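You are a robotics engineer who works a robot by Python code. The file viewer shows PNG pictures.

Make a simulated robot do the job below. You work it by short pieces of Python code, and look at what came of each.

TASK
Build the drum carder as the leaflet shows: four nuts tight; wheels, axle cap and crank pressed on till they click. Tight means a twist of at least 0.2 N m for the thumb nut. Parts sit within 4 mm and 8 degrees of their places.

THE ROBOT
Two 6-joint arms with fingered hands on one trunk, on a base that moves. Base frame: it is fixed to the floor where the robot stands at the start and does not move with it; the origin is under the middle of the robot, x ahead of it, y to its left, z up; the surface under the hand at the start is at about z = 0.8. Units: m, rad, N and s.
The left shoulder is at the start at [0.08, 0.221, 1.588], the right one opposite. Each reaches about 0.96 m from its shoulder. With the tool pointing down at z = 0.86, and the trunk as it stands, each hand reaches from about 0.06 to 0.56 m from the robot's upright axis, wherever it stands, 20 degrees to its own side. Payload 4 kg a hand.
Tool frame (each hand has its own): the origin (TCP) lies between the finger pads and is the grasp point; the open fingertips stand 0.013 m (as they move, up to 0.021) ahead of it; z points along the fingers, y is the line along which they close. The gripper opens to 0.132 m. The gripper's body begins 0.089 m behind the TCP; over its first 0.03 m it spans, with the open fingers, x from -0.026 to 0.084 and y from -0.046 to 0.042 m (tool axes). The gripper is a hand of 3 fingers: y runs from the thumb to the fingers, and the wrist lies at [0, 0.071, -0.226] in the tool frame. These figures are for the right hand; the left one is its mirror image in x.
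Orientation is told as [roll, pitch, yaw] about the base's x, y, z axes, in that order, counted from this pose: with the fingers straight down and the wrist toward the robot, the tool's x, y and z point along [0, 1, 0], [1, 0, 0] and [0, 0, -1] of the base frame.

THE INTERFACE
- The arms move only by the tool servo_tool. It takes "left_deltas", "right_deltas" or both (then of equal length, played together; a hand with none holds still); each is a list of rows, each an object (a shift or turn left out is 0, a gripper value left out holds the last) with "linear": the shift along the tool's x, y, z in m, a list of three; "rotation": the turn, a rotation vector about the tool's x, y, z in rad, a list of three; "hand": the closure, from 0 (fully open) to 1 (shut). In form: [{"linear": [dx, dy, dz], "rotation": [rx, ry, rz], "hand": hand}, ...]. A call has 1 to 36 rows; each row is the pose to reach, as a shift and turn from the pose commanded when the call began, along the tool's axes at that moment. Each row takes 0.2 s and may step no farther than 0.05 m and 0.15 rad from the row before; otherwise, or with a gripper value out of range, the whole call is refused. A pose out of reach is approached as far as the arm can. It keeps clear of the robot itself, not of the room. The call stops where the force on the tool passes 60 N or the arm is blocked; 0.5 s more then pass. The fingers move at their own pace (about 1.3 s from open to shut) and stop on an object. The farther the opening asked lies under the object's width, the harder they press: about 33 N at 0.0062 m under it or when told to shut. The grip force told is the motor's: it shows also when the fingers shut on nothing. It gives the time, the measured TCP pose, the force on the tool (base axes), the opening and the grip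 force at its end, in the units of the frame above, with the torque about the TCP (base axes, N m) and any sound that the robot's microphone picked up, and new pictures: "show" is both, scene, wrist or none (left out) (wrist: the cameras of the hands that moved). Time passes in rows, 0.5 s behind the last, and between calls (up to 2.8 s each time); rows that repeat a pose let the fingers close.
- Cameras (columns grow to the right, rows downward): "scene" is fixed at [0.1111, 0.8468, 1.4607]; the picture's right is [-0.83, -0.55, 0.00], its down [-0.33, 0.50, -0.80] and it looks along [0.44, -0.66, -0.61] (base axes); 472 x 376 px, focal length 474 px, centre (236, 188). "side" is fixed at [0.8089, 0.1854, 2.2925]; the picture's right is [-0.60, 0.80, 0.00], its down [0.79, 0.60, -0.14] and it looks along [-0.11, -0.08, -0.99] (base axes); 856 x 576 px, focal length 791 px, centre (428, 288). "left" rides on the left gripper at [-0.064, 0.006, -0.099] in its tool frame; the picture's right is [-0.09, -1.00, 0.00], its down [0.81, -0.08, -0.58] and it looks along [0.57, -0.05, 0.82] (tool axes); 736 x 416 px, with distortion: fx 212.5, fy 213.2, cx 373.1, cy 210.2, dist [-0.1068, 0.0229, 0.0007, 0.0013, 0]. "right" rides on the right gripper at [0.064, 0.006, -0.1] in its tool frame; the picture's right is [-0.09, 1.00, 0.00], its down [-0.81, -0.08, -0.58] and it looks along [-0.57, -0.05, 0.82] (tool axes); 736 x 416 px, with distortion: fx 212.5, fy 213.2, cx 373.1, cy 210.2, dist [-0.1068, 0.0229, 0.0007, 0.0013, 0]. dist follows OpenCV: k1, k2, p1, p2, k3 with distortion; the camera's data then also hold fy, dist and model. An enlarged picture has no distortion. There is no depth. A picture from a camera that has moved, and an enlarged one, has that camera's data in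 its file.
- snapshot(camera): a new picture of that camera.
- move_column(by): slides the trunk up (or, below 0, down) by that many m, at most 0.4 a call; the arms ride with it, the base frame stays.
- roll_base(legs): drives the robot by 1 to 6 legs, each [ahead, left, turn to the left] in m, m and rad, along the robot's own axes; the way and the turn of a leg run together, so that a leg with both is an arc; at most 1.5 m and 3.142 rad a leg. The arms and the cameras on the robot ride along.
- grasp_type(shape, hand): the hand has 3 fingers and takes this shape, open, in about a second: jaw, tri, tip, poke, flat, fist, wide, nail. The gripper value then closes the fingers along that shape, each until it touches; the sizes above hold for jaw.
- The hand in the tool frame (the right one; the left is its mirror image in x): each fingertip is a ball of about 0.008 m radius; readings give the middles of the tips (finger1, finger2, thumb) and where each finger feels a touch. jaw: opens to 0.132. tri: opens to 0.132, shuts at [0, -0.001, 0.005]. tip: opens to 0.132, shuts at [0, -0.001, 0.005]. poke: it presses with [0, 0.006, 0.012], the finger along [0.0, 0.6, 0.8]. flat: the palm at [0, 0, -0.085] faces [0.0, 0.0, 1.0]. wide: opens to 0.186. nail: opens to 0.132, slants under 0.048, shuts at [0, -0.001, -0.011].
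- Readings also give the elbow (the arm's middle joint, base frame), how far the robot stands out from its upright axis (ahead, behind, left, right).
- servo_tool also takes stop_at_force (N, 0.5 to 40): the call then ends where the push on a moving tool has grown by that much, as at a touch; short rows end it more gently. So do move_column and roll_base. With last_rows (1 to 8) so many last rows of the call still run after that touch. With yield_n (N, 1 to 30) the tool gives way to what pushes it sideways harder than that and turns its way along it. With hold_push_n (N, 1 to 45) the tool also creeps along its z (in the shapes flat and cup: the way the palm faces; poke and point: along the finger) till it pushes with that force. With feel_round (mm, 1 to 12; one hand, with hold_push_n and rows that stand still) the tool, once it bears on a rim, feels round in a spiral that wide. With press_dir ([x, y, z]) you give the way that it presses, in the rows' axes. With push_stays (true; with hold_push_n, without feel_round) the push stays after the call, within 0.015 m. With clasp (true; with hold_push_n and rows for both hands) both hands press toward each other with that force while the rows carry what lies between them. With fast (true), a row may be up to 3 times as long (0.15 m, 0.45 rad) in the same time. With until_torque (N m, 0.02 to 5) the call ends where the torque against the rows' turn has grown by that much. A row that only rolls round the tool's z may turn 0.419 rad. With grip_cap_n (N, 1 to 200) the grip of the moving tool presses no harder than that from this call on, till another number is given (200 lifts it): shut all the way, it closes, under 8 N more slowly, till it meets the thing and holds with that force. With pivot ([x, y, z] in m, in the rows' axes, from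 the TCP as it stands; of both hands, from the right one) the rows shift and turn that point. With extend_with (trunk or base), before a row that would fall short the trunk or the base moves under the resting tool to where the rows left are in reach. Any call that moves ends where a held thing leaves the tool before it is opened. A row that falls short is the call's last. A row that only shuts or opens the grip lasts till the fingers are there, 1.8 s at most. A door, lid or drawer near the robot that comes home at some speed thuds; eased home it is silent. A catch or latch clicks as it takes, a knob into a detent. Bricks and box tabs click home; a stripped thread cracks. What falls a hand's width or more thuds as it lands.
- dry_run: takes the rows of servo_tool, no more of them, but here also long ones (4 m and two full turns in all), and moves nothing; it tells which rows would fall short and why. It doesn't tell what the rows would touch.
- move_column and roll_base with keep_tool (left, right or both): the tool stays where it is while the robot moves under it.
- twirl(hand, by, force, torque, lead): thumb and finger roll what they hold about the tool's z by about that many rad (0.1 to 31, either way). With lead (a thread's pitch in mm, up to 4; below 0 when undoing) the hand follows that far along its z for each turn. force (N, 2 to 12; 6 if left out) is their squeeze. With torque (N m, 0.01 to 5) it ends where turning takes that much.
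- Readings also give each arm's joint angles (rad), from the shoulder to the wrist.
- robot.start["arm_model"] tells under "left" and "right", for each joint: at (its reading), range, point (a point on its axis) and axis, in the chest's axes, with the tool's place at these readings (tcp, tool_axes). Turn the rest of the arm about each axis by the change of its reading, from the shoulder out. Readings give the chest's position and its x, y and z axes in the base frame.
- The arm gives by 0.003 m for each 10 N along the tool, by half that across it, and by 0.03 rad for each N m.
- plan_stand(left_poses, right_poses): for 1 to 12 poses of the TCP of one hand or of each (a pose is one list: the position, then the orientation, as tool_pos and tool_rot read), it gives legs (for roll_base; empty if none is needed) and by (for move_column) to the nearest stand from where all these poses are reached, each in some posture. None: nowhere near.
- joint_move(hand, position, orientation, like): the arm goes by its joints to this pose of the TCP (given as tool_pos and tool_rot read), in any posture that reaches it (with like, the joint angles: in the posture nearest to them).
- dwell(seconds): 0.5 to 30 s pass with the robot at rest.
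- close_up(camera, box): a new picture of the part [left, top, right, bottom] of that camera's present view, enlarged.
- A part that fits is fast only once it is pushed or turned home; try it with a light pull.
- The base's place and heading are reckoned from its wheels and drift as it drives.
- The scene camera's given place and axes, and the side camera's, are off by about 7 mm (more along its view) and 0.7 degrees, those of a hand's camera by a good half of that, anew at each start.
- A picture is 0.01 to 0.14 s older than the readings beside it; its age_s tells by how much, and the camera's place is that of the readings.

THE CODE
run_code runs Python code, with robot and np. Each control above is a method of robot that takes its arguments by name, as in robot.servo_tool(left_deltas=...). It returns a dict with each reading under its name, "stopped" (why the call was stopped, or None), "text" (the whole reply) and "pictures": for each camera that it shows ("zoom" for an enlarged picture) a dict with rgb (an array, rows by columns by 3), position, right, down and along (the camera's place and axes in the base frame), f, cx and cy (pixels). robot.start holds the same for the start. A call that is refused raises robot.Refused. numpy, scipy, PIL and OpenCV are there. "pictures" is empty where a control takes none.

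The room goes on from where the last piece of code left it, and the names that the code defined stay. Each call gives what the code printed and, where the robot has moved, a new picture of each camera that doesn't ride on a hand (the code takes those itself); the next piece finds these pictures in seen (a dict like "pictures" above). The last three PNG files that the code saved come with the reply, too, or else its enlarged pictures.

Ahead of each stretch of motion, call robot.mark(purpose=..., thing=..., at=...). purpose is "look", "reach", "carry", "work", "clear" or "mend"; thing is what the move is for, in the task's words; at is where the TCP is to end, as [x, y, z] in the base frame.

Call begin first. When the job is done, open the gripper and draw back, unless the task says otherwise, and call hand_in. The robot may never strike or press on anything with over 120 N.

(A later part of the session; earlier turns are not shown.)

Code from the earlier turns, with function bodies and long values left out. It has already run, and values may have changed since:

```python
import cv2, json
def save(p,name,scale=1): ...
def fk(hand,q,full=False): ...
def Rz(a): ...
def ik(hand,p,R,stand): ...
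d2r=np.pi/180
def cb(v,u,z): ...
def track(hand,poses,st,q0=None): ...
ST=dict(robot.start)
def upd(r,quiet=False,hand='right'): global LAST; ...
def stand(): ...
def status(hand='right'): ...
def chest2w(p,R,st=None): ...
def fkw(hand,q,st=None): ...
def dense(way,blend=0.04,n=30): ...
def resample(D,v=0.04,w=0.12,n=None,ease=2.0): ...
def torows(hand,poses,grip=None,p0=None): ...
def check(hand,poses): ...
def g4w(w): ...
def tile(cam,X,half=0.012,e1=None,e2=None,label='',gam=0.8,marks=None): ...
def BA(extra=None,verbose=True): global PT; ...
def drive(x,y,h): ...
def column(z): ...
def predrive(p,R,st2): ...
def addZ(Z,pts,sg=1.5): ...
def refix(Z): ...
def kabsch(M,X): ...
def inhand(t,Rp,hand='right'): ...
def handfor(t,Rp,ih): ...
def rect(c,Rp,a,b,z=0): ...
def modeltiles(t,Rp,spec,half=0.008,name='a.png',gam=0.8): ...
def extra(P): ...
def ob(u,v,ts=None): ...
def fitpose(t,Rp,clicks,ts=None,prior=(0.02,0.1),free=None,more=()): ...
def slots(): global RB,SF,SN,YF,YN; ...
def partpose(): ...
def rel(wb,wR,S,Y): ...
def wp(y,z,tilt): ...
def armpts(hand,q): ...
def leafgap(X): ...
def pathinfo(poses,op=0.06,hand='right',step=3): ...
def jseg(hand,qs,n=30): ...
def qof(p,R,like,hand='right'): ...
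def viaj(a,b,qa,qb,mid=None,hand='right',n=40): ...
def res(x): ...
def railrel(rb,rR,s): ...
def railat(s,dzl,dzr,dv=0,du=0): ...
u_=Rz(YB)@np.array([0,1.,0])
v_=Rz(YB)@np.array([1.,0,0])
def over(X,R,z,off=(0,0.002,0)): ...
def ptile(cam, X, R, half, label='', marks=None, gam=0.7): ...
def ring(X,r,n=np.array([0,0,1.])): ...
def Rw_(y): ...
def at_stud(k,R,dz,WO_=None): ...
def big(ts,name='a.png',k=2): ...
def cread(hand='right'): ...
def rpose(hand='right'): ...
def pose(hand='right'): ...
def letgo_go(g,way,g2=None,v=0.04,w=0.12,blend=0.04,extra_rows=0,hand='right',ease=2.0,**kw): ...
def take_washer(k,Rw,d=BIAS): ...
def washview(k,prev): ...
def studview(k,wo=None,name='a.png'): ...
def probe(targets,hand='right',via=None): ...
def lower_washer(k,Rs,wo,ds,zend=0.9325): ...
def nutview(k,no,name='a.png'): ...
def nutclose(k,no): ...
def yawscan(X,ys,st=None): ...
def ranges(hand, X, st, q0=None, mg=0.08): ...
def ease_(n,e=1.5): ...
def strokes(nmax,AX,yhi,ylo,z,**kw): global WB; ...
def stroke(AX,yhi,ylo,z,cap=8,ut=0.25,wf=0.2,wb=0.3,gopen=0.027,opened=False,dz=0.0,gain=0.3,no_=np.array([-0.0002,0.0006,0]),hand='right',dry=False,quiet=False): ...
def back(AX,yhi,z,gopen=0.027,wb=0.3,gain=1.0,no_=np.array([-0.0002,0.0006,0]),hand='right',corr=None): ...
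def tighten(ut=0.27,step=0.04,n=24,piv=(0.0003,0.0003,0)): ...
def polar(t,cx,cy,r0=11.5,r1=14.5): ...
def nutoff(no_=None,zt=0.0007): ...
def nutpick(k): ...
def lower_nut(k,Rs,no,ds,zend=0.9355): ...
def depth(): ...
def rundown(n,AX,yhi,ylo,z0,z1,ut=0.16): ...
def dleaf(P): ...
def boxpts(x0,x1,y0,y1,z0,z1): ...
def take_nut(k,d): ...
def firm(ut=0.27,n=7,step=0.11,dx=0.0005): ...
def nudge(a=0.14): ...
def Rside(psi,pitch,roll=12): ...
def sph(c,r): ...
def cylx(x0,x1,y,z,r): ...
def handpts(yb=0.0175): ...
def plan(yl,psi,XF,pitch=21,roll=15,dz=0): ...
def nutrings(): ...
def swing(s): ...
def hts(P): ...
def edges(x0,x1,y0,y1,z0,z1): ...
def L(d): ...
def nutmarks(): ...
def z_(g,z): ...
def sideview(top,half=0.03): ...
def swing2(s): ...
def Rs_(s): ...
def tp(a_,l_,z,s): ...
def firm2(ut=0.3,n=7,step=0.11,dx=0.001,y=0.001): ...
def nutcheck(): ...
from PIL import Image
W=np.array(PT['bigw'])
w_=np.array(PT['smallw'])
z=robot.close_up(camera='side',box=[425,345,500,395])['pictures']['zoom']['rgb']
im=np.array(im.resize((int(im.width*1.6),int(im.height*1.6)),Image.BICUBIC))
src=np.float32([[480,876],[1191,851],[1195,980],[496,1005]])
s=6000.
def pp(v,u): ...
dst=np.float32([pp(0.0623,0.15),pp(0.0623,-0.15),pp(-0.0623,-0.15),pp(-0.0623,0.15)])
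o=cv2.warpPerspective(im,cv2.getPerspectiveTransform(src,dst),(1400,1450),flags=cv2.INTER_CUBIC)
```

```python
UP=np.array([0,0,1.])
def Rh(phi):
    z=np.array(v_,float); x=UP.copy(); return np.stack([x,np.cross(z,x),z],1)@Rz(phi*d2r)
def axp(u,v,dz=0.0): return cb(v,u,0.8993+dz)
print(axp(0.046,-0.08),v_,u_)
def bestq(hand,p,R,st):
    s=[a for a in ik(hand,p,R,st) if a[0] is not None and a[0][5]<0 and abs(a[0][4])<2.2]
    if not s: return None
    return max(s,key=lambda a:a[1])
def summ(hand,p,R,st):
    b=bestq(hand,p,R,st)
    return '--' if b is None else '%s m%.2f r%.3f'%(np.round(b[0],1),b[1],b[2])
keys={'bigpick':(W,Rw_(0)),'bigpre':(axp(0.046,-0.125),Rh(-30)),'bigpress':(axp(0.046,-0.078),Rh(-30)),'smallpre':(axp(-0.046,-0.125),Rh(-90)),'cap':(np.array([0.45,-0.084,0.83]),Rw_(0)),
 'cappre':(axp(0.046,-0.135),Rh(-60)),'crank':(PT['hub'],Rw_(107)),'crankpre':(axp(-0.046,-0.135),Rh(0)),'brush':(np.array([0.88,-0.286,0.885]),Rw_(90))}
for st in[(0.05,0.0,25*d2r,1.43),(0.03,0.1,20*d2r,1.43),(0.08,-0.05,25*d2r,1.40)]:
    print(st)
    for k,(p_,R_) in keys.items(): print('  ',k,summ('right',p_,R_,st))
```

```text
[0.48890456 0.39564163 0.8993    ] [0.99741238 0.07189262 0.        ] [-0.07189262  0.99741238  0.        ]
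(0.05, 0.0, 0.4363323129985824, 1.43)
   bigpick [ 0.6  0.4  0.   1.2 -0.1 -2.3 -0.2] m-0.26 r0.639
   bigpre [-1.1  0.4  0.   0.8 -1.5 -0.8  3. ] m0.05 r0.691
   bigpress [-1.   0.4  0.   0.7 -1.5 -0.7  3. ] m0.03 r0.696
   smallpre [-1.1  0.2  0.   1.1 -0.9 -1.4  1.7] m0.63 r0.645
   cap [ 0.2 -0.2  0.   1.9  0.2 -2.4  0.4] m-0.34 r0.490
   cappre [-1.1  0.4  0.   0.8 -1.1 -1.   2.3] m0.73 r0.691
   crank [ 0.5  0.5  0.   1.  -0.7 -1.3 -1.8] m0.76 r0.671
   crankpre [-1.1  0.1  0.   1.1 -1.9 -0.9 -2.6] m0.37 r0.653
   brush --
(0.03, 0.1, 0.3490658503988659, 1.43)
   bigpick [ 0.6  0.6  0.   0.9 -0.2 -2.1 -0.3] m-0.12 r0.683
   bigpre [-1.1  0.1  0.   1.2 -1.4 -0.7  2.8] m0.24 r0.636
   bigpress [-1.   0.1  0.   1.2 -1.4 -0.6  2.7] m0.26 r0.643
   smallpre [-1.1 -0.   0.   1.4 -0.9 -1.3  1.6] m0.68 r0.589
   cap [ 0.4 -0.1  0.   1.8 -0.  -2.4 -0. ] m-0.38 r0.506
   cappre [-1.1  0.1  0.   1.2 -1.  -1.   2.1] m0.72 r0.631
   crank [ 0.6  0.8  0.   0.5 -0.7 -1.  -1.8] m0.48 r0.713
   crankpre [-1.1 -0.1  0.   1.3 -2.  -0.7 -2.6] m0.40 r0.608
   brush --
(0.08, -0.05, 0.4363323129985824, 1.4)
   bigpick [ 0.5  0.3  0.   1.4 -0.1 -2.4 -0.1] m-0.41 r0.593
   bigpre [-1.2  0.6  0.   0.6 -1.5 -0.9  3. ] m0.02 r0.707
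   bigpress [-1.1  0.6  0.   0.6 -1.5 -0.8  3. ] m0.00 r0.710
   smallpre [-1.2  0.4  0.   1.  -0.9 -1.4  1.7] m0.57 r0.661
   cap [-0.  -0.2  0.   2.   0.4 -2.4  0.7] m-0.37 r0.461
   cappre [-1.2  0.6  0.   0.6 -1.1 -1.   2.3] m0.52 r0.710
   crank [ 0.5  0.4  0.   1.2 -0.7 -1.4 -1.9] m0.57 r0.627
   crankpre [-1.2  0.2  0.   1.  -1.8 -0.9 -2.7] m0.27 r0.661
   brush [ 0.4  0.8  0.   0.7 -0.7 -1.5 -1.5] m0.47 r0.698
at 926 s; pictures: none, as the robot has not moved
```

```python
def negq(hand,p,R,st):
    s=[a for a in ik(hand,p,R,st) if a[0] is not None and a[0][5]<0]
    return s[0] if s else None
keys={'bigpick':(W,Rw_(100)),'bigpre':(axp(0.046,-0.125),Rh(30)),'bigpress':(axp(0.046,-0.078),Rh(30)),'smallpick':(w_,Rw_(100)),'smallpre':(axp(-0.046,-0.125),Rh(90)),'cap':(np.array([0.45,-0.084,0.83]),Rw_(110)),
 'cappre':(axp(0.046,-0.135),Rh(30)),'crank':(PT['hub'],Rw_(107)),'crankpre':(axp(-0.046,-0.135),Rh(0)),'brush':(np.array([0.88,-0.286,0.885]),Rw_(100)),'hole':(PT['hole']+[0,0,0.06],Rw_(130))}
res_=[]
for x in(0.03,0.06,0.09):
  for y in(-0.06,-0.02,0.02,0.06,0.1):
    for h in(10,20,30,40):
      for ch in(1.30,1.35,1.40):
        st=(x,y,h*d2r,ch); m={}
        for k,(p_,R_) in keys.items():
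            b=negq('right',p_,R_,st); m[k]=-1 if b is None else min(b[1],(0.721-b[2])*10,abs(b[0][5]))
        res_.append((min(m.values()),st,min(m,key=m.get)))
res_.sort(key=lambda a:-a[0])
for r in res_[:15]: print(round(r[0],2),np.round([r[1][0],r[1][1],r[1][2]/d2r,r[1][3]],2),r[2])
st=res_[0][1]
for k,(p_,R_) in keys.items():
    b=negq('right',p_,R_,st); print(k,np.round(b[0],2),round(b[2],3))
```

```text
0.11 [3.0e-02 2.0e-02 4.0e+01 1.4e+00] hole
0.11 [ 0.09  0.1  20.    1.4 ] hole
0.11 [ 0.06  0.06 30.    1.4 ] hole
0.09 [ 0.06  0.1  30.    1.4 ] brush
0.09 [ 0.09  0.06 20.    1.4 ] smallpre
0.09 [ 0.06  0.1  40.    1.4 ] smallpre
0.09 [ 0.06  0.06 40.    1.4 ] hole
0.08 [ 0.09  0.1  30.    1.4 ] smallpre
0.08 [6.0e-02 2.0e-02 3.0e+01 1.4e+00] smallpre
0.07 [ 3.0e-02 -2.0e-02  4.0e+01  1.4e+00] smallpre
0.07 [6.0e-02 2.0e-02 4.0e+01 1.4e+00] hole
0.06 [ 0.09  0.06 30.    1.4 ] hole
0.06 [3.00e-02 1.00e-01 4.00e+01 1.35e+00] crankpre
0.05 [3.0e-02 6.0e-02 4.0e+01 1.4e+00] brush
0.03 [ 0.09  0.06 40.    1.4 ] smallpre
bigpick [ 0.88  0.12  0.    1.66 -0.65 -1.51 -1.97] 0.541
bigpre [-0.9   0.22  0.    0.91 -2.2  -1.16 -2.03] 0.677
bigpress [-0.78  0.24  0.    0.89 -2.29 -1.08 -1.96] 0.68
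smallpick [ 0.61  0.2   0.    1.55 -0.7  -1.65 -1.76] 0.567
smallpre [-0.89  0.2   0.    0.82 -2.21 -1.88 -1.1 ] 0.688
cap [ 0.3  -0.47  0.    2.17 -0.7  -1.7  -1.62] 0.403
cappre [-0.92  0.22  0.    0.91 -2.19 -1.17 -2.05] 0.677
crank [ 0.93  0.49  0.    1.11 -0.62 -1.26 -2.01] 0.65
crankpre [-0.91 -0.13  0.    1.44 -1.8  -0.87 -2.8 ] 0.59
brush [ 0.88  0.86  0.    0.59 -0.69 -1.26 -1.78] 0.708
hole [-0.14  0.22  0.    1.65 -0.74 -1.9  -1.66] 0.543
at 926 s; pictures: none, as the robot has not moved
```

```python
def emu(poses,st):
    s=stand(); return [(predrive(p,R,st)[0]+[0,0,s[3]-st[3]],predrive(p,R,st)[1]) for p,R in poses]
def jl(a,b,st,n=5,hand='right'):
    qa,qb=negq(hand,*a,st)[0],negq(hand,*b,st)[0]
    return [fkw(hand,qa+(qb-qa)*t,st) for t in np.linspace(0,1,n+1)[1:-1]]+[b]
def tst(seq,st):
    p,R=pose(); P=[]; lab=[]
    prev=None
    for k in seq:
        if prev is None: P+=[keys[k]]; lab+=[k]
        else:
            far=np.linalg.norm(keys[k][0]-keys[prev][0])>0.2
            J=jl(keys[prev],keys[k],st,4 if far else 1); P+=J; lab+=['>'+k]*(len(J)-1)+[k]
        prev=k
    E=[(p+[0,0,0.05],R)]+emu(P,st); lab=['up']+lab
    t=robot.dry_run(right_deltas=torows('right',E))['text'].split('\n')[0]
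    return t[:230],lab
keys['smallpre']=(axp(-0.046,-0.125),Rh(65)); keys['hole']=(PT['hole']+[0,0,0.06],Rw_(150)); keys['smallpress']=(axp(-0.046,-0.078),Rh(65))
for st in[(0.09,0.06,20*d2r,1.40),(0.06,0.06,30*d2r,1.40),(0.06,0.02,30*d2r,1.38),(0.09,-0.02,20*d2r,1.36),(0.03,0.02,40*d2r,1.39),(0.03,0.06,20*d2r,1.39),(0.0,0.1,20*d2r,1.40)]:
    print(np.round([st[0],st[1],st[2]/d2r,st[3]],2))
    for seq in(['bigpick','bigpre','bigpress'],['smallpick','smallpre','smallpress'],['cap','cappre'],['crank','crankpre']):
        try: t,lab=tst(seq,st); print('   ',seq[0],t)
        except Exception as e: print('   ',seq[0],'ERR',str(e)[:100])
```

```text
[ 0.09  0.06 20.    1.4 ]
    bigpick every row is in reach
    smallpick every row is in reach
    cap right hand would fall short: row 2 (row 2: joint 5 at its end (1 is at the shoulder); short by 0.322 m and 0.506 rad; another posture of the arm reaches the last pose; with extend_with the robot looks for a place from which the ro
    crank every row is in reach
[ 0.06  0.06 30.    1.4 ]
    bigpick every row is in reach
    smallpick every row is in reach
    cap right hand would fall short: row 2 (row 2: joint 5 at its end (1 is at the shoulder); short by 0.403 m and 0.716 rad; another posture of the arm reaches the last pose; with extend_with the robot looks for a place from which the ro
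    crank every row is in reach
[6.00e-02 2.00e-02 3.00e+01 1.38e+00]
    bigpick every row is in reach
    smallpick every row is in reach
    cap right hand would fall short: row 2 (row 2: joint 5 at its end (1 is at the shoulder); short by 0.383 m and 0.716 rad; another posture of the arm reaches the last pose; with extend_with the robot looks for a place from which the ro
    crank every row is in reach
[ 0.09 -0.02 20.    1.36]
    bigpick every row is in reach
    smallpick every row is in reach
    cap right hand would fall short: row 2, 3, 6 (row 2: joint 5 at its end (1 is at the shoulder); short by 0.286 m and 0.559 rad; the last pose is in reach with the trunk moved by -0.1 m; with extend_with the robot looks for a place fro
    crank every row is in reach
[3.00e-02 2.00e-02 4.00e+01 1.39e+00]
    bigpick every row is in reach
    smallpick every row is in reach
    cap right hand would fall short: row 2 (row 2: joint 5 at its end (1 is at the shoulder); short by 0.459 m and 0.89 rad; another posture of the arm reaches the last pose; with extend_with the robot looks for a place from which the row
    crank every row is in reach
[ 0.03  0.06 20.    1.39]
    bigpick every row is in reach
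    smallpick every row is in reach
    cap every row is in reach
    crank every row is in reach
[ 0.   0.1 20.   1.4]
    bigpick every row is in reach
    smallpick every row is in reach
    cap every row is in reach
    crank ERR 'NoneType' object is not subscriptable
at 926 s; pictures: scene, side
```

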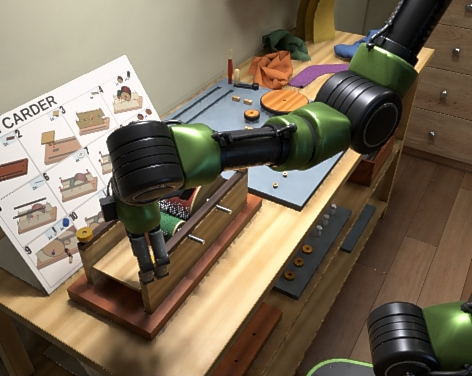

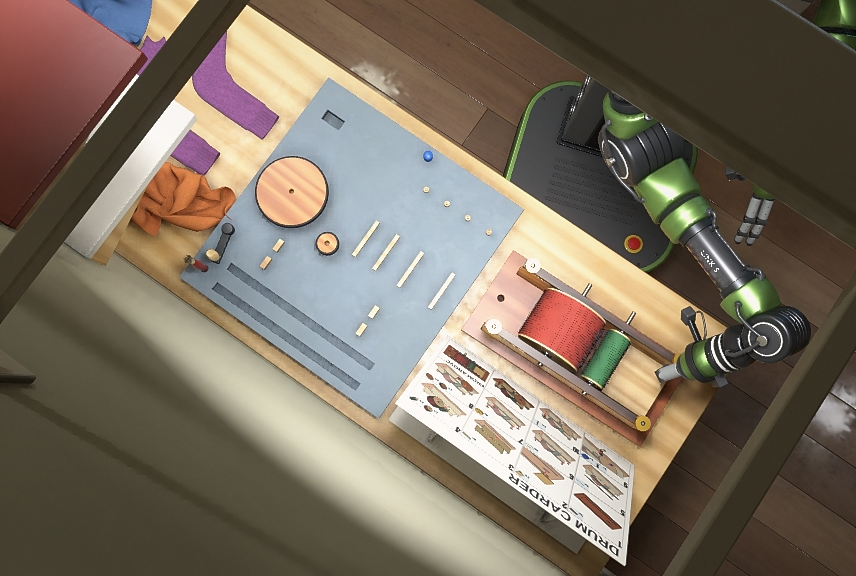

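```python
keys['cap']=(np.array([0.45,-0.084,0.83]),Rw_(100))
for st in[(0.08,0.06,20*d2r,1.40),(0.07,0.06,22*d2r,1.39),(0.06,0.06,25*d2r,1.39),(0.075,0.08,20*d2r,1.39)]:
    print(np.round([st[0],st[1],st[2]/d2r,st[3]],3))
    print('   ',{k:(lambda b:None if b is None else (round(float(b[1]),2),round(float(b[2]),3)))(negq('right',*v,st)) for k,v in keys.items()})
    for seq in(['smallpick','smallpre','cap','cappre'],['smallpick','crank','crankpre','brush','hole']):
        try: t,lab=tst(seq,st); print('   ',seq[-1],t, lab if not t.startswith('every') else '')
        except Exception as e: print('   ',seq[0],'ERR',str(e)[:100])
    for yaw in(-90,-120,-150,180):
        b=negq('left',cb(0.09,0,0.895),Rw_(yaw),st); print('    left',yaw,None if b is None else (np.round(b[0],2),round(b[1],2),round(b[2],3)))
```

```text
[ 0.08  0.06 20.    1.4 ]
    {'bigpick': (0.46, 0.54), 'bigpre': (0.63, 0.691), 'bigpress': (0.56, 0.694), 'smallpick': (0.33, 0.571), 'smallpre': (0.43, 0.678), 'cap': (0.13, 0.416), 'cappre': (0.61, 0.691), 'crank': (0.72, 0.648), 'crankpre': (0.21, 0.602), 'brush': (0.57, 0.707), 'hole': (0.31, 0.538), 'smallpress': (0.5, 0.682)}
    cappre every row is in reach 
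    hole every row is in reach 
    left -90 (array([-0.35,  0.58,  0.  ,  1.13, -0.7 , -1.69, -1.66]), np.float64(0.32), np.float64(0.646))
    left -120 (array([-0.34,  0.47,  0.  ,  1.31, -0.59, -1.41, -2.12]), np.float64(0.59), np.float64(0.615))
    left -150 (array([-0.29,  0.4 ,  0.  ,  1.42, -0.31, -1.2 , -2.66]), np.float64(0.34), np.float64(0.593))
    left 180 (array([-0.22,  0.38,  0.  ,  1.45,  0.09, -1.14,  3.  ]), np.float64(-0.0), np.float64(0.587))
[ 0.07  0.06 22.    1.39]
    {'bigpick': (0.45, 0.538), 'bigpre': (0.65, 0.68), 'bigpress': (0.57, 0.683), 'smallpick': (0.32, 0.567), 'smallpre': (0.47, 0.667), 'cap': (0.12, 0.409), 'cappre': (0.65, 0.68), 'crank': (0.71, 0.647), 'crankpre': (0.17, 0.591), 'brush': (0.57, 0.707), 'hole': (0.3, 0.532), 'smallpress': (0.5, 0.671)}
    cappre every row is in reach 
    hole every row is in reach 
    left -90 (array([-0.39,  0.65,  0.  ,  1.05, -0.7 , -1.67, -1.65]), np.float64(0.33), np.float64(0.659))
    left -120 (array([-0.37,  0.53,  0.  ,  1.25, -0.59, -1.41, -2.12]), np.float64(0.6), np.float64(0.627))
    left -150 (array([-0.32,  0.46,  0.  ,  1.37, -0.31, -1.2 , -2.66]), np.float64(0.34), np.float64(0.604))
    left 180 (array([-0.26,  0.44,  0.  ,  1.39,  0.09, -1.14,  3.01]), np.float64(-0.01), np.float64(0.599))
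[ 0.06  0.06 25.    1.39]
    {'bigpick': (0.46, 0.539), 'bigpre': (0.66, 0.675), 'bigpress': (0.58, 0.678), 'smallpick': (0.33, 0.567), 'smallpre': (0.48, 0.662), 'cap': (0.14, 0.407), 'cappre': (0.67, 0.674), 'crank': (0.72, 0.649), 'crankpre': (0.17, 0.586), 'brush': (0.54, 0.709), 'hole': (0.3, 0.527), 'smallpress': (0.49, 0.666)}
    cappre every row is in reach 
    hole every row is in reach 
    left -90 (array([-0.44,  0.73,  0.  ,  0.9 , -0.7 , -1.62, -1.61]), np.float64(0.39), np.float64(0.679))
    left -120 (array([-0.42,  0.6 ,  0.  ,  1.13, -0.6 , -1.37, -2.09]), np.float64(0.64), np.float64(0.647))
    left -150 (array([-0.38,  0.52,  0.  ,  1.26, -0.32, -1.16, -2.64]), np.float64(0.36), np.float64(0.624))
    left 180 (array([-0.31,  0.5 ,  0.  ,  1.29,  0.09, -1.1 ,  3.01]), np.float64(-0.01), np.float64(0.619))
[ 0.075  0.08  20.     1.39 ]
    {'bigpick': (0.47, 0.54), 'bigpre': (0.64, 0.671), 'bigpress': (0.58, 0.674), 'smallpick': (0.34, 0.567), 'smallpre': (0.48, 0.659), 'cap': (0.16, 0.406), 'cappre': (0.62, 0.67), 'crank': (0.73, 0.651), 'crankpre': (0.17, 0.583), 'brush': (0.52, 0.711), 'hole': (0.3, 0.523), 'smallpress': (0.49, 0.663)}
    cappre every row is in reach 
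    hole every row is in reach 
    left -90 (array([-0.39,  0.6 ,  0.  ,  1.13, -0.71, -1.72, -1.64]), np.float64(0.29), np.float64(0.647))
    left -120 (array([-0.37,  0.49,  0.  ,  1.31, -0.61, -1.45, -2.1 ]), np.float64(0.56), np.float64(0.615))
    left -150 (array([-0.33,  0.42,  0.  ,  1.43, -0.33, -1.23, -2.63]), np.float64(0.37), np.float64(0.592))
    left 180 (array([-0.26,  0.4 ,  0.  ,  1.46,  0.06, -1.16,  3.05]), np.float64(-0.04), np.float64(0.585))
at 926 s; pictures: scene, side
```

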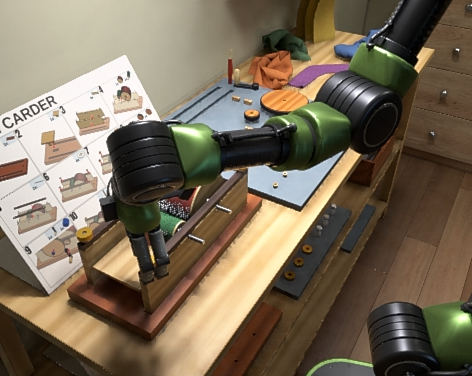

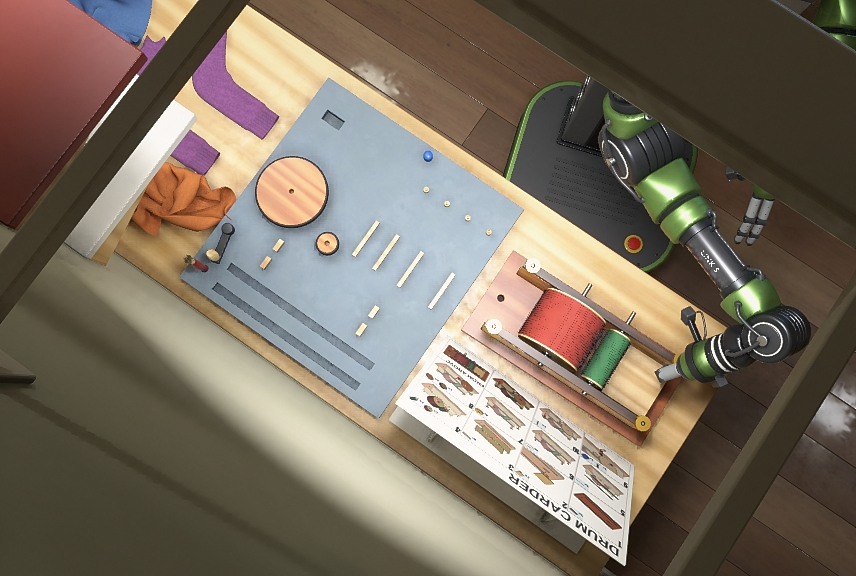

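```python
ST2=(0.08,0.06,20*d2r,1.40)
def caps(hand,q,st):
    p,R,pts=fk(hand,q,True); P=[chest2w(x,np.eye(3),st)[0] for x in(pts[1],pts[3],pts[5])]; p,R=chest2w(p,R,st)
    sx=1 if hand=='right' else -1
    T=lambda *a:p+R@np.array(a)
    return {'upper':(P[0],P[1],0.07),'fore':(P[1],P[2],0.055),'elbow':(P[1],P[1],0.08),'wrist':(P[2],P[2],0.075),'hand':(P[2],T(0,0,-0.11),0.048),'cam':(T(0,0,-0.11),T(sx*0.07,0,-0.105),0.022),'fing':(T(0,-0.07,-0.03),T(0,0.07,-0.03),0.035)}
def sd(a,b):
    t=np.linspace(0,1,15)[:,None]; A=a[0]+(a[1]-a[0])*t; B=b[0]+(b[1]-b[0])*t
    return np.linalg.norm(A[:,None]-B[None],axis=2).min()-a[2]-b[2]
def armgap(qr,ql,st):
    A,B=caps('right',qr,st),caps('left',ql,st); return min((round(float(sd(a,b)),3),k,l) for k,a in A.items() for l,b in B.items())
RL=Rw_(-90+4.12+4.6); pL=cb(0.0843,0,0.895); print(np.round(RL,2))
for t in([0,-0.075,0.004],[-0.012,0.074,0.005]): print('tip v',(pL+RL@np.array(t)-cb(0,0,0))@v_)
qL=negq('left',pL,RL,ST2)[0]; C_=caps('left',qL,ST2); print('left elbow',np.round(C_['elbow'][0],3),'wrist',np.round(C_['wrist'][0],3))
qpark=np.array(ST['left_joint angles'])
for k in('bigpre','bigpress','smallpre','cappre','crankpre','hole'):
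    q=negq('right',*keys[k],ST2)[0]; c=caps('right',q,ST2); print(k,armgap(q,qL,ST2),armgap(q,qpark,ST2),'elbow',np.round(c['elbow'][0],2),'wrist',np.round(c['wrist'][0],2))
qa=negq('right',W+[0,0,0.06],Rw_(100),ST2)[0]; qb=negq('right',*keys['bigpre'],ST2)[0]
for t in np.linspace(0,1,11):
    q=qa+(qb-qa)*t; p_,R_=fkw('right',q,ST2); print(round(t,1),np.round(p_,3),np.round(R_[:,2],2),armgap(q,qL,ST2))
```

```text
[[ 0.99  0.15  0.  ]
 [ 0.15 -0.99  0.  ]
 [ 0.    0.   -1.  ]]
tip v 0.07828860388587933
tip v 0.07826985228250033
left elbow [0.323 0.294 1.113] wrist [0.667 0.292 1.121]
bigpre (0.063, 'cam', 'elbow') (-0.023, 'wrist', 'wrist') elbow [0.23 0.03 1.05] wrist [0.23 0.31 0.86]
bigpress (0.068, 'fore', 'elbow') (0.013, 'wrist', 'wrist') elbow [0.25 0.03 1.06] wrist [0.27 0.32 0.86]
smallpre (0.066, 'fing', 'fore') (-0.006, 'wrist', 'cam') elbow [ 0.23 -0.03  1.04] wrist [0.23 0.25 0.83]
cappre (0.061, 'cam', 'elbow') (-0.03, 'wrist', 'wrist') elbow [0.23 0.03 1.05] wrist [0.22 0.31 0.86]
crankpre (0.043, 'cam', 'elbow') (0.001, 'wrist', 'wrist') elbow [ 0.23 -0.11  1.02] wrist [0.22 0.21 0.9 ]
hole (-0.062, 'wrist', 'fore') (0.25, 'elbow', 'wrist') elbow [ 0.31 -0.03  1.04] wrist [0.52 0.23 1.11]
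0.0 [ 0.663 -0.243  0.901] [-0.  0. -1.] (0.272, 'elbow', 'elbow')
0.1 [ 0.68  -0.202  0.886] [-0.04 -0.16 -0.99] (0.243, 'wrist', 'wrist')
0.2 [ 0.694 -0.157  0.878] [-0.03 -0.32 -0.95] (0.17, 'wrist', 'wrist')
0.3 [ 0.704 -0.105  0.875] [ 0.04 -0.48 -0.88] (0.103, 'wrist', 'wrist')
0.4 [ 0.708 -0.046  0.876] [ 0.17 -0.6  -0.78] (0.055, 'wrist', 'wrist')
0.5 [0.704 0.022 0.881] [ 0.33 -0.67 -0.67] (0.037, 'wrist', 'fore')
0.6 [0.688 0.096 0.887] [ 0.52 -0.66 -0.53] (0.034, 'wrist', 'fore')
0.7 [0.657 0.175 0.894] [ 0.71 -0.58 -0.39] (0.011, 'fing', 'fing')
0.8 [0.607 0.255 0.899] [ 0.87 -0.42 -0.25] (-0.014, 'fing', 'fing')
0.9 [0.536 0.329 0.901] [ 0.97 -0.2  -0.12] (0.035, 'fing', 'cam')
1.0 [0.446 0.391 0.899] [1.   0.07 0.  ] (0.063, 'cam', 'elbow')
at 926 s; pictures: none, as the robot has not moved
```

```python
m=[]
for yaw in(95,):
    Rr=Rw_(yaw)
    for t in([0,-0.085,0],[0.012,0.084,0],[-0.012,0.084,0]): m.append(ring(W+Rr@np.array(t),0.009))
    for t in([0,-0.105,0],[0.012,0.105,0],[-0.012,0.105,0]): m.append(ring(W+Rr@np.array(t),0.009))
big([tile('side',W,0.15,marks=m)],k=4)
```

```text
at 926 s; pictures: a.png
```

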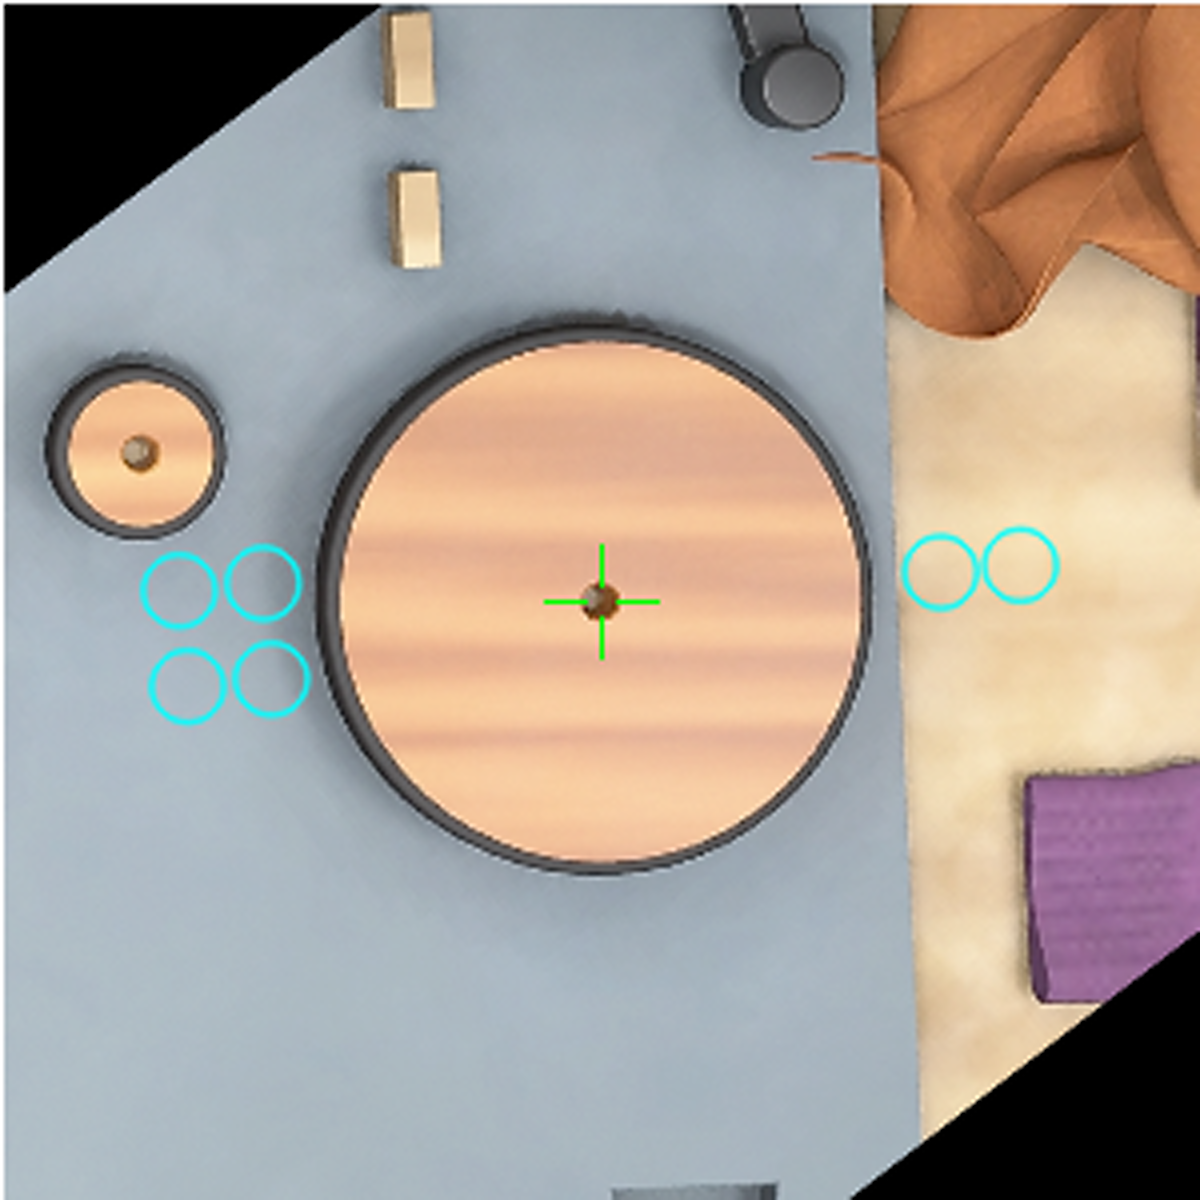

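```python
s0=stand(); dzc=np.array([0,0,s0[3]-ST2[3]]); ST2=(0.08,0.06,s0[2],1.40)
pR1,RR1=predrive(W+[0,0,0.055],Rw_(108),ST2); pR1=pR1+dzc
pL1,RL1=predrive(pL+[0.006,0,0.085],RL,ST2); pL1=pL1+dzc
print(pR1,pL1)
p,R=pose(); pl,Rl=pose('left')
N=24
PR=resample(dense([(p,R),(p+[0,0,0.065],Rw_(155)),(np.array([0.54,0.3,1.02]),Rw_(150)),(np.array([0.62,0.05,1.0]),Rw_(120)),(pR1,RR1)],[0.03,0.08,0.08]),n=20); PR+=[PR[-1]]*(N-20)
ql0=np.array(ST['left_joint angles']); ql1=negq('left',pL1,RL1,s0)[0]; print(ql1)
mid=np.array([0.15,-0.35,0,2.55,-0.3,-1.5,-0.8])
DL=viaj((pl,Rl),(pL1,RL1),ql0,ql1,mid,'left',60); PLp=resample(DL,0.04,0.12,n=N)
_,QR=track('right',PR,s0,ST['right_joint angles']); _,QL=track('left',PLp,s0,ql0)
for i in range(0,N,2): print(i,np.round(PR[i][0],2),np.round(PLp[i][0],3),np.round(PLp[i][1][:,2],2),armgap(QR[i],QL[i],s0))
gR=[g4w(0.04)]*3+list(np.linspace(g4w(0.04),0,12))+[0.0]*(N-15)
rowsR=torows('right',PR,gR); rowsL=torows('left',PLp)
print(max(np.linalg.norm(PLp[i+1][0]-PLp[i][0]) for i in range(N-1)),max(np.linalg.norm(PR[i+1][0]-PR[i][0]) for i in range(N-1)))
print(robot.dry_run(right_deltas=rowsR,left_deltas=rowsL)['text'].split('\n')[0])
```

```text
[ 0.66003555 -0.09704066  0.92774019] [0.65870765 0.50796917 1.0121    ]
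[-0.36504428  0.66049862  0.          1.24297028 -0.7439777  -1.92604872
 -1.67675423]
0 [0.5  0.5  0.94] [0.136 0.471 0.747] [ 0.28  0.15 -0.95] (0.172, 'fore', 'wrist')
2 [0.5  0.48 1.  ] [0.188 0.499 0.771] [ 0.39  0.17 -0.91] (0.166, 'fore', 'wrist')
4 [0.52 0.41 1.01] [0.246 0.528 0.804] [ 0.5   0.18 -0.85] (0.163, 'fing', 'wrist')
6 [0.53 0.33 1.02] [0.304 0.555 0.84 ] [ 0.59  0.17 -0.79] (0.181, 'fing', 'wrist')
8 [0.55 0.26 1.02] [0.362 0.579 0.875] [ 0.66  0.15 -0.74] (0.212, 'wrist', 'wrist')
10 [0.58 0.18 1.01] [0.418 0.595 0.904] [ 0.68  0.1  -0.73] (0.247, 'wrist', 'wrist')
12 [0.6  0.11 1.  ] [0.472 0.603 0.924] [ 0.66  0.05 -0.75] (0.287, 'elbow', 'elbow')
14 [0.62 0.04 0.99] [0.524 0.602 0.939] [ 0.59  0.01 -0.81] (0.288, 'elbow', 'elbow')
16 [ 0.64 -0.03  0.96] [0.57  0.591 0.951] [ 0.48 -0.02 -0.88] (0.291, 'elbow', 'elbow')
18 [ 0.66 -0.09  0.93] [0.61  0.571 0.966] [ 0.34 -0.03 -0.94] (0.293, 'elbow', 'elbow')
20 [ 0.66 -0.1   0.93] [0.639 0.543 0.986] [ 0.18 -0.03 -0.98] (0.284, 'elbow', 'elbow')
22 [ 0.66 -0.1   0.93] [0.657 0.513 1.008] [ 0.02 -0.   -1.  ] (0.275, 'upper', 'elbow')
0.03650907635742667 0.03856581780762719
every row is in reach
at 926 s; pictures: scene, side
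```

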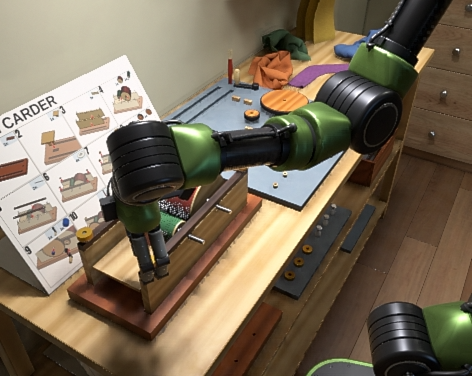

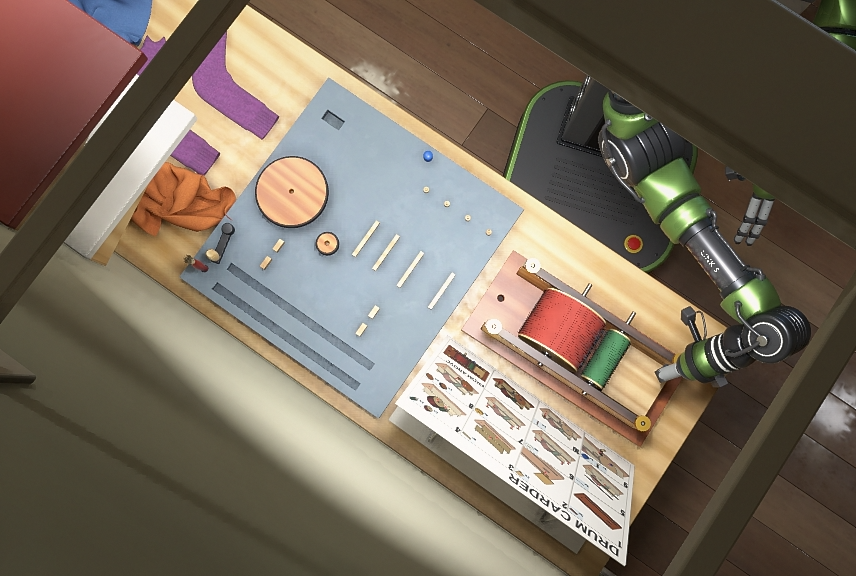

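```python
DL2=[(q+[0,0,0.085*np.sin(np.pi*t)],Rr) for (q,Rr),t in zip(DL,np.linspace(0,1,len(DL)))]; PLp=resample(DL2,0.04,0.12,n=N)
def tipsbox(p,R,hand='left',op=0.132):
    sx=1 if hand=='right' else -1
    P=np.vstack([boxpts(-0.028,0.028,-op/2-0.02,op/2+0.02,-0.06,0.015),boxpts(*sorted([0,sx*0.084]),-0.046,0.046,-0.12,-0.089)]); return p+P@R.T
for i in range(4,N,2):
    P=tipsbox(*PLp[i]); near=(P[:,0]>0.45)&(P[:,0]<0.69)&(P[:,1]<0.55); tab=(P[:,0]>0.33)
    print(i,np.round(PLp[i][0],3),'low over carder',np.round(P[near,2].min(),3) if near.any() else '-','low over table',np.round(P[tab,2].min(),3) if tab.any() else '-','leaf',np.round(dleaf(P).min(),3))
rowsL=torows('left',PLp); check('left',PLp)
d=robot.dry_run(right_deltas=rowsR,left_deltas=rowsL)['text'].split('\n')[0]; print(d)
```

```text
4 [0.238 0.524 0.833] low over carder - low over table - leaf 0.361
6 [0.291 0.55  0.882] low over carder - low over table 0.918 leaf 0.327
8 [0.344 0.572 0.932] low over carder - low over table 0.897 leaf 0.306
10 [0.402 0.591 0.977] low over carder 1.01 low over table 0.905 leaf 0.283
12 [0.459 0.602 1.005] low over carder 1.029 low over table 0.937 leaf 0.246
14 [0.514 0.603 1.015] low over carder 1.027 low over table 0.955 leaf 0.202
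16 [0.564 0.594 1.014] low over carder 1.015 low over table 0.964 leaf 0.156
18 [0.606 0.574 1.009] low over carder 0.991 low over table 0.971 leaf 0.118
20 [0.638 0.545 1.007] low over carder 0.989 low over table 0.98 leaf 0.092
22 [0.657 0.513 1.011] low over carder 0.995 low over table 0.995 leaf 0.084
  IK: lim margin 0.08, maxstep 0.12, end q [-0.37  0.66  0.    1.24 -0.74 -1.93 -1.68] min|q6| 1.58
every row is in reach
at 926 s; pictures: scene, side
```

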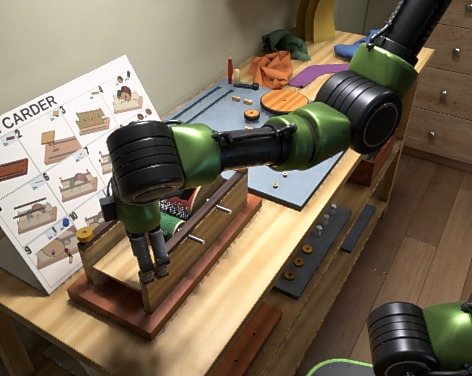

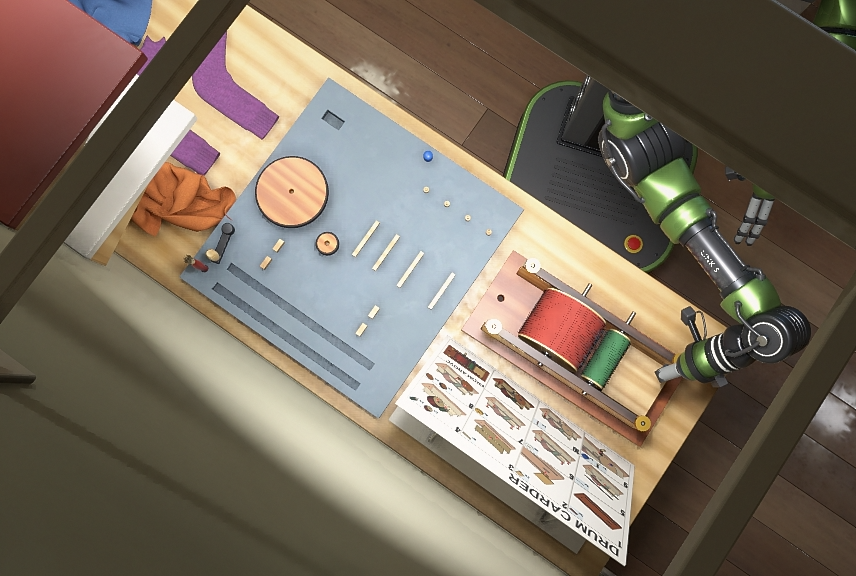

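```python
def axmarks(u,ve=-0.097,dz=0):
    return [ring(axp(u,ve,dz),0.003,v_),ring(axp(u,ve+0.001,dz),0.004,v_),ring(axp(u,-0.0705,dz),0.004,v_)]
ts=[]
for u in(0.046,-0.046):
    ts+=[tile('side',axp(u,-0.085),0.02,e1=-np.array(u_),e2=-np.array(v_),marks=axmarks(u),label='side %g'%u),tile('scene',axp(u,-0.085),0.02,e1='v',marks=axmarks(u),label='scene')]
S=np.vstack([np.hstack([t['im'] for t in ts[:2]]),np.hstack([t['im'] for t in ts[2:]])]); save(cv2.resize(S,None,fx=2,fy=2,interpolation=cv2.INTER_CUBIC),'a.png')
```

```text
at 926 s; pictures: a.png
```

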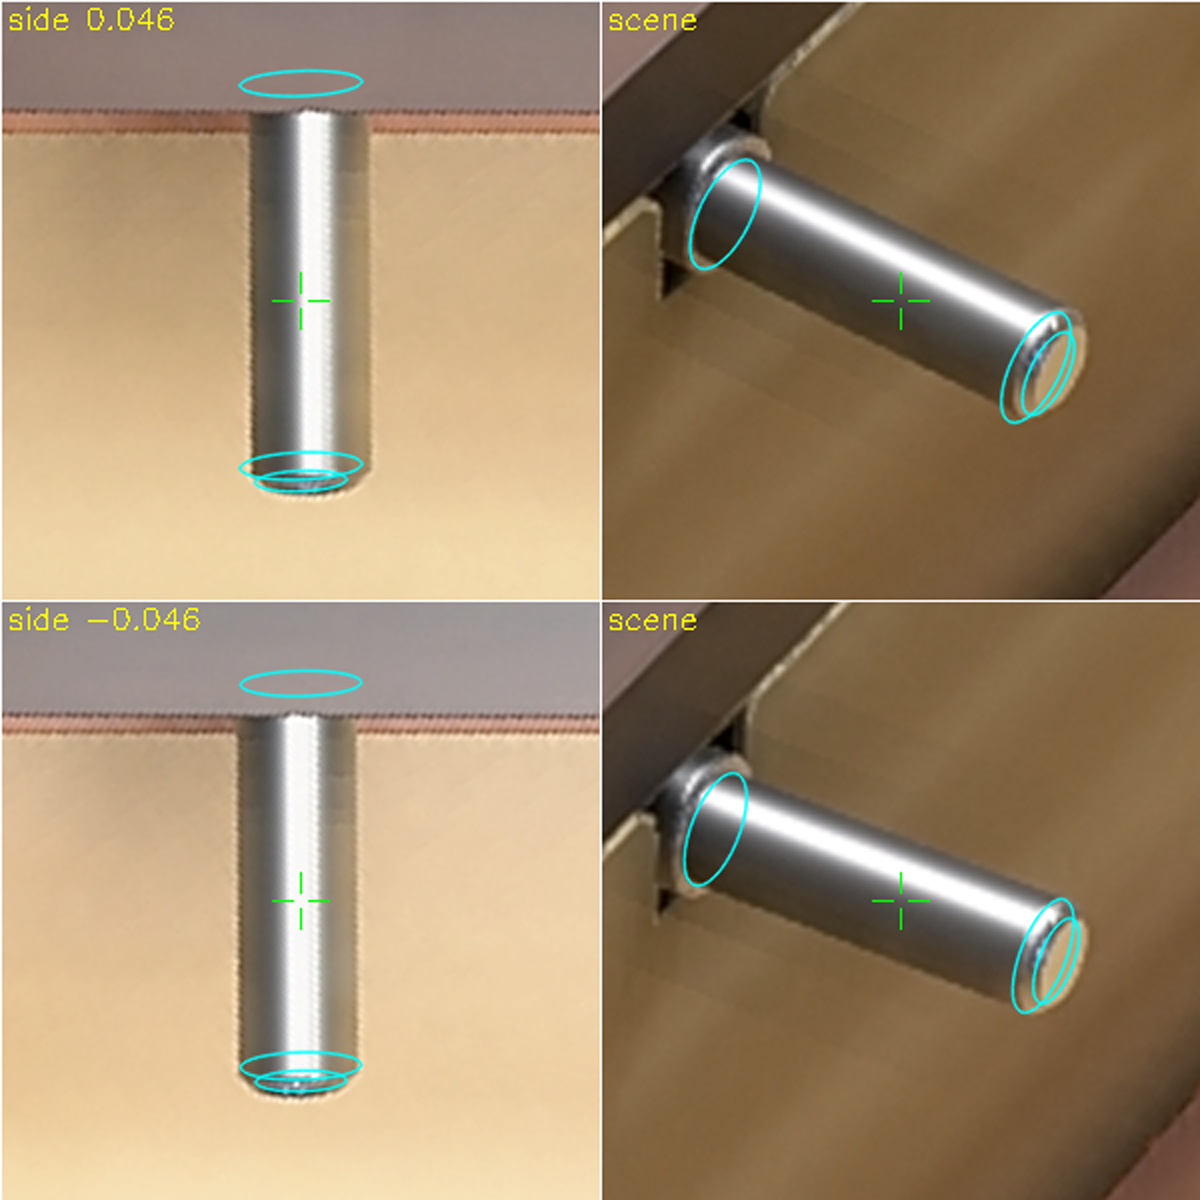

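```python
US,UB=0.0453,-0.0457
robot.mark(purpose='reach',thing='big wheel',at=[float(W[0]),float(W[1]),0.84])
upd(robot.servo_tool(right_deltas=rowsR,left_deltas=rowsL)); status('left')
if ST['stopped'] is None:
    drive(ST2[0],ST2[1],stand()[2]); 
    column(ST2[3]); status('left')
```

```text
t 931.5 stopped None | pos [ 0.6619 -0.0975  0.9275] rpy [2.5000e-01 3.0000e-02 1.0829e+02] F [0.2, -0.6, 0.0] T [0.02, 0.0, 0.0] w 0.1319 gf 0.0 q [0.489, 0.119, 0.0, 1.831, -0.62, -1.592, -2.152]
   > left joints allow a turn about the tool's z of: [1.396, 0.0]
   > right joints allow a turn about the tool's z of: [0.698, -0.873]
t 931.5 stopped None | pos [0.6584 0.5069 1.0137] rpy [  0.13   0.24 -81.13] F [0.6, -0.8, -0.3] T [0.04, 0.01, -0.01] w 0.132 gf 0.1 q [-0.361, 0.651, 0.0, 1.279, -0.752, -1.937, -1.688]
   > left joints allow a turn about the tool's z of: [1.396, 0.0]
   > right joints allow a turn about the tool's z of: [0.698, -0.873]
t 933.7 stopped None | pos [ 0.6655 -0.2404  0.927 ] rpy [-4.0000e-02 -1.7000e-01  1.0814e+02] F [-0.5, 0.2, 0.7] T [-0.01, -0.02, -0.01] w 0.1319 gf 0.0 q [0.49, 0.117, 0.0, 1.833, -0.614, -1.59, -2.152]
stand [0.0809 0.0631 0.3583 1.4322]
t 934.7 stopped None | pos [ 0.6654 -0.2403  0.8954] rpy [ 9.0000e-02 -1.7000e-01  1.0818e+02] F [0.0, -0.5, -0.2] T [0.03, 0.03, 0.0] w 0.1319 gf 0.1 q [0.49, 0.117, 0.0, 1.833, -0.614, -1.592, -2.152]
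chest [0.0837, 0.058, 1.3995]
t 934.7 stopped None | pos [0.6627 0.364  0.9822] rpy [  0.09   0.24 -81.22] F [-0.5, -0.2, 0.9] T [0.02, 0.0, 0.0] w 0.132 gf 0.0 q [-0.361, 0.651, 0.0, 1.279, -0.752, -1.939, -1.689]
at 935 s; pictures: scene, side
```

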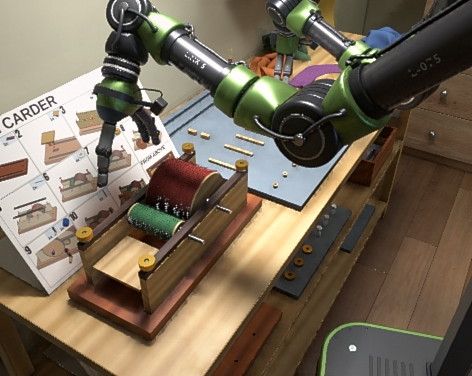

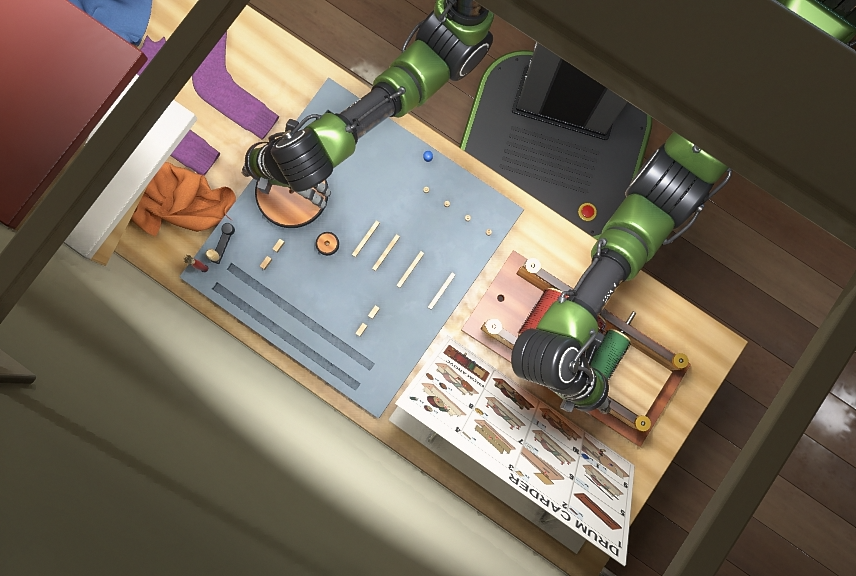

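```python
a_=robot.snapshot(camera='left')['pictures']['left']['rgb']; b_=robot.snapshot(camera='right')['pictures']['right']['rgb']
save(cv2.resize(np.vstack([a_,b_]),None,fx=1.6,fy=1.6,interpolation=cv2.INTER_CUBIC),'b.png')
print({k:np.round(PT[k],4).tolist() for k in['bFL','bFR','bNL','bNR','mFL','mFR','mNL','mNR','hole','matFL','matNL','matNR','sF_RF','sF_RN','sN_RF','sN_RN','sF_LF','sF_LN','sN_LF','sN_LN']})
```

```text
{'bFL': [0.6477, 0.5562, 0.8245], 'bFR': [0.6757, 0.1678, 0.8245], 'bNL': [0.4683, 0.5433, 0.8245], 'bNR': [0.4963, 0.1548, 0.8242], 'mFL': [0.573, 0.4949, 0.8245], 'mFR': [0.5764, 0.4526, 0.8244], 'mNL': [0.5509, 0.4931, 0.8245], 'mNR': [0.554, 0.451, 0.8244], 'hole': [0.5838, 0.1908, 0.8247], 'matFL': [0.8982, 0.1453, 0.8169], 'matNL': [0.4189, 0.124, 0.8171], 'matNR': [0.4396, -0.3352, 0.8171], 'sF_RF': [0.654, 0.1946, 0.8246], 'sF_RN': [0.6376, 0.1934, 0.8245], 'sN_RF': [0.5298, 0.186, 0.8245], 'sN_RN': [0.514, 0.1848, 0.8246], 'sF_LF': [0.6297, 0.5261, 0.8244], 'sF_LN': [0.6138, 0.5249, 0.8245], 'sN_LF': [0.5061, 0.5173, 0.8245], 'sN_LN': [0.4899, 0.5161, 0.8247]}
at 935 s; pictures: b.png
```

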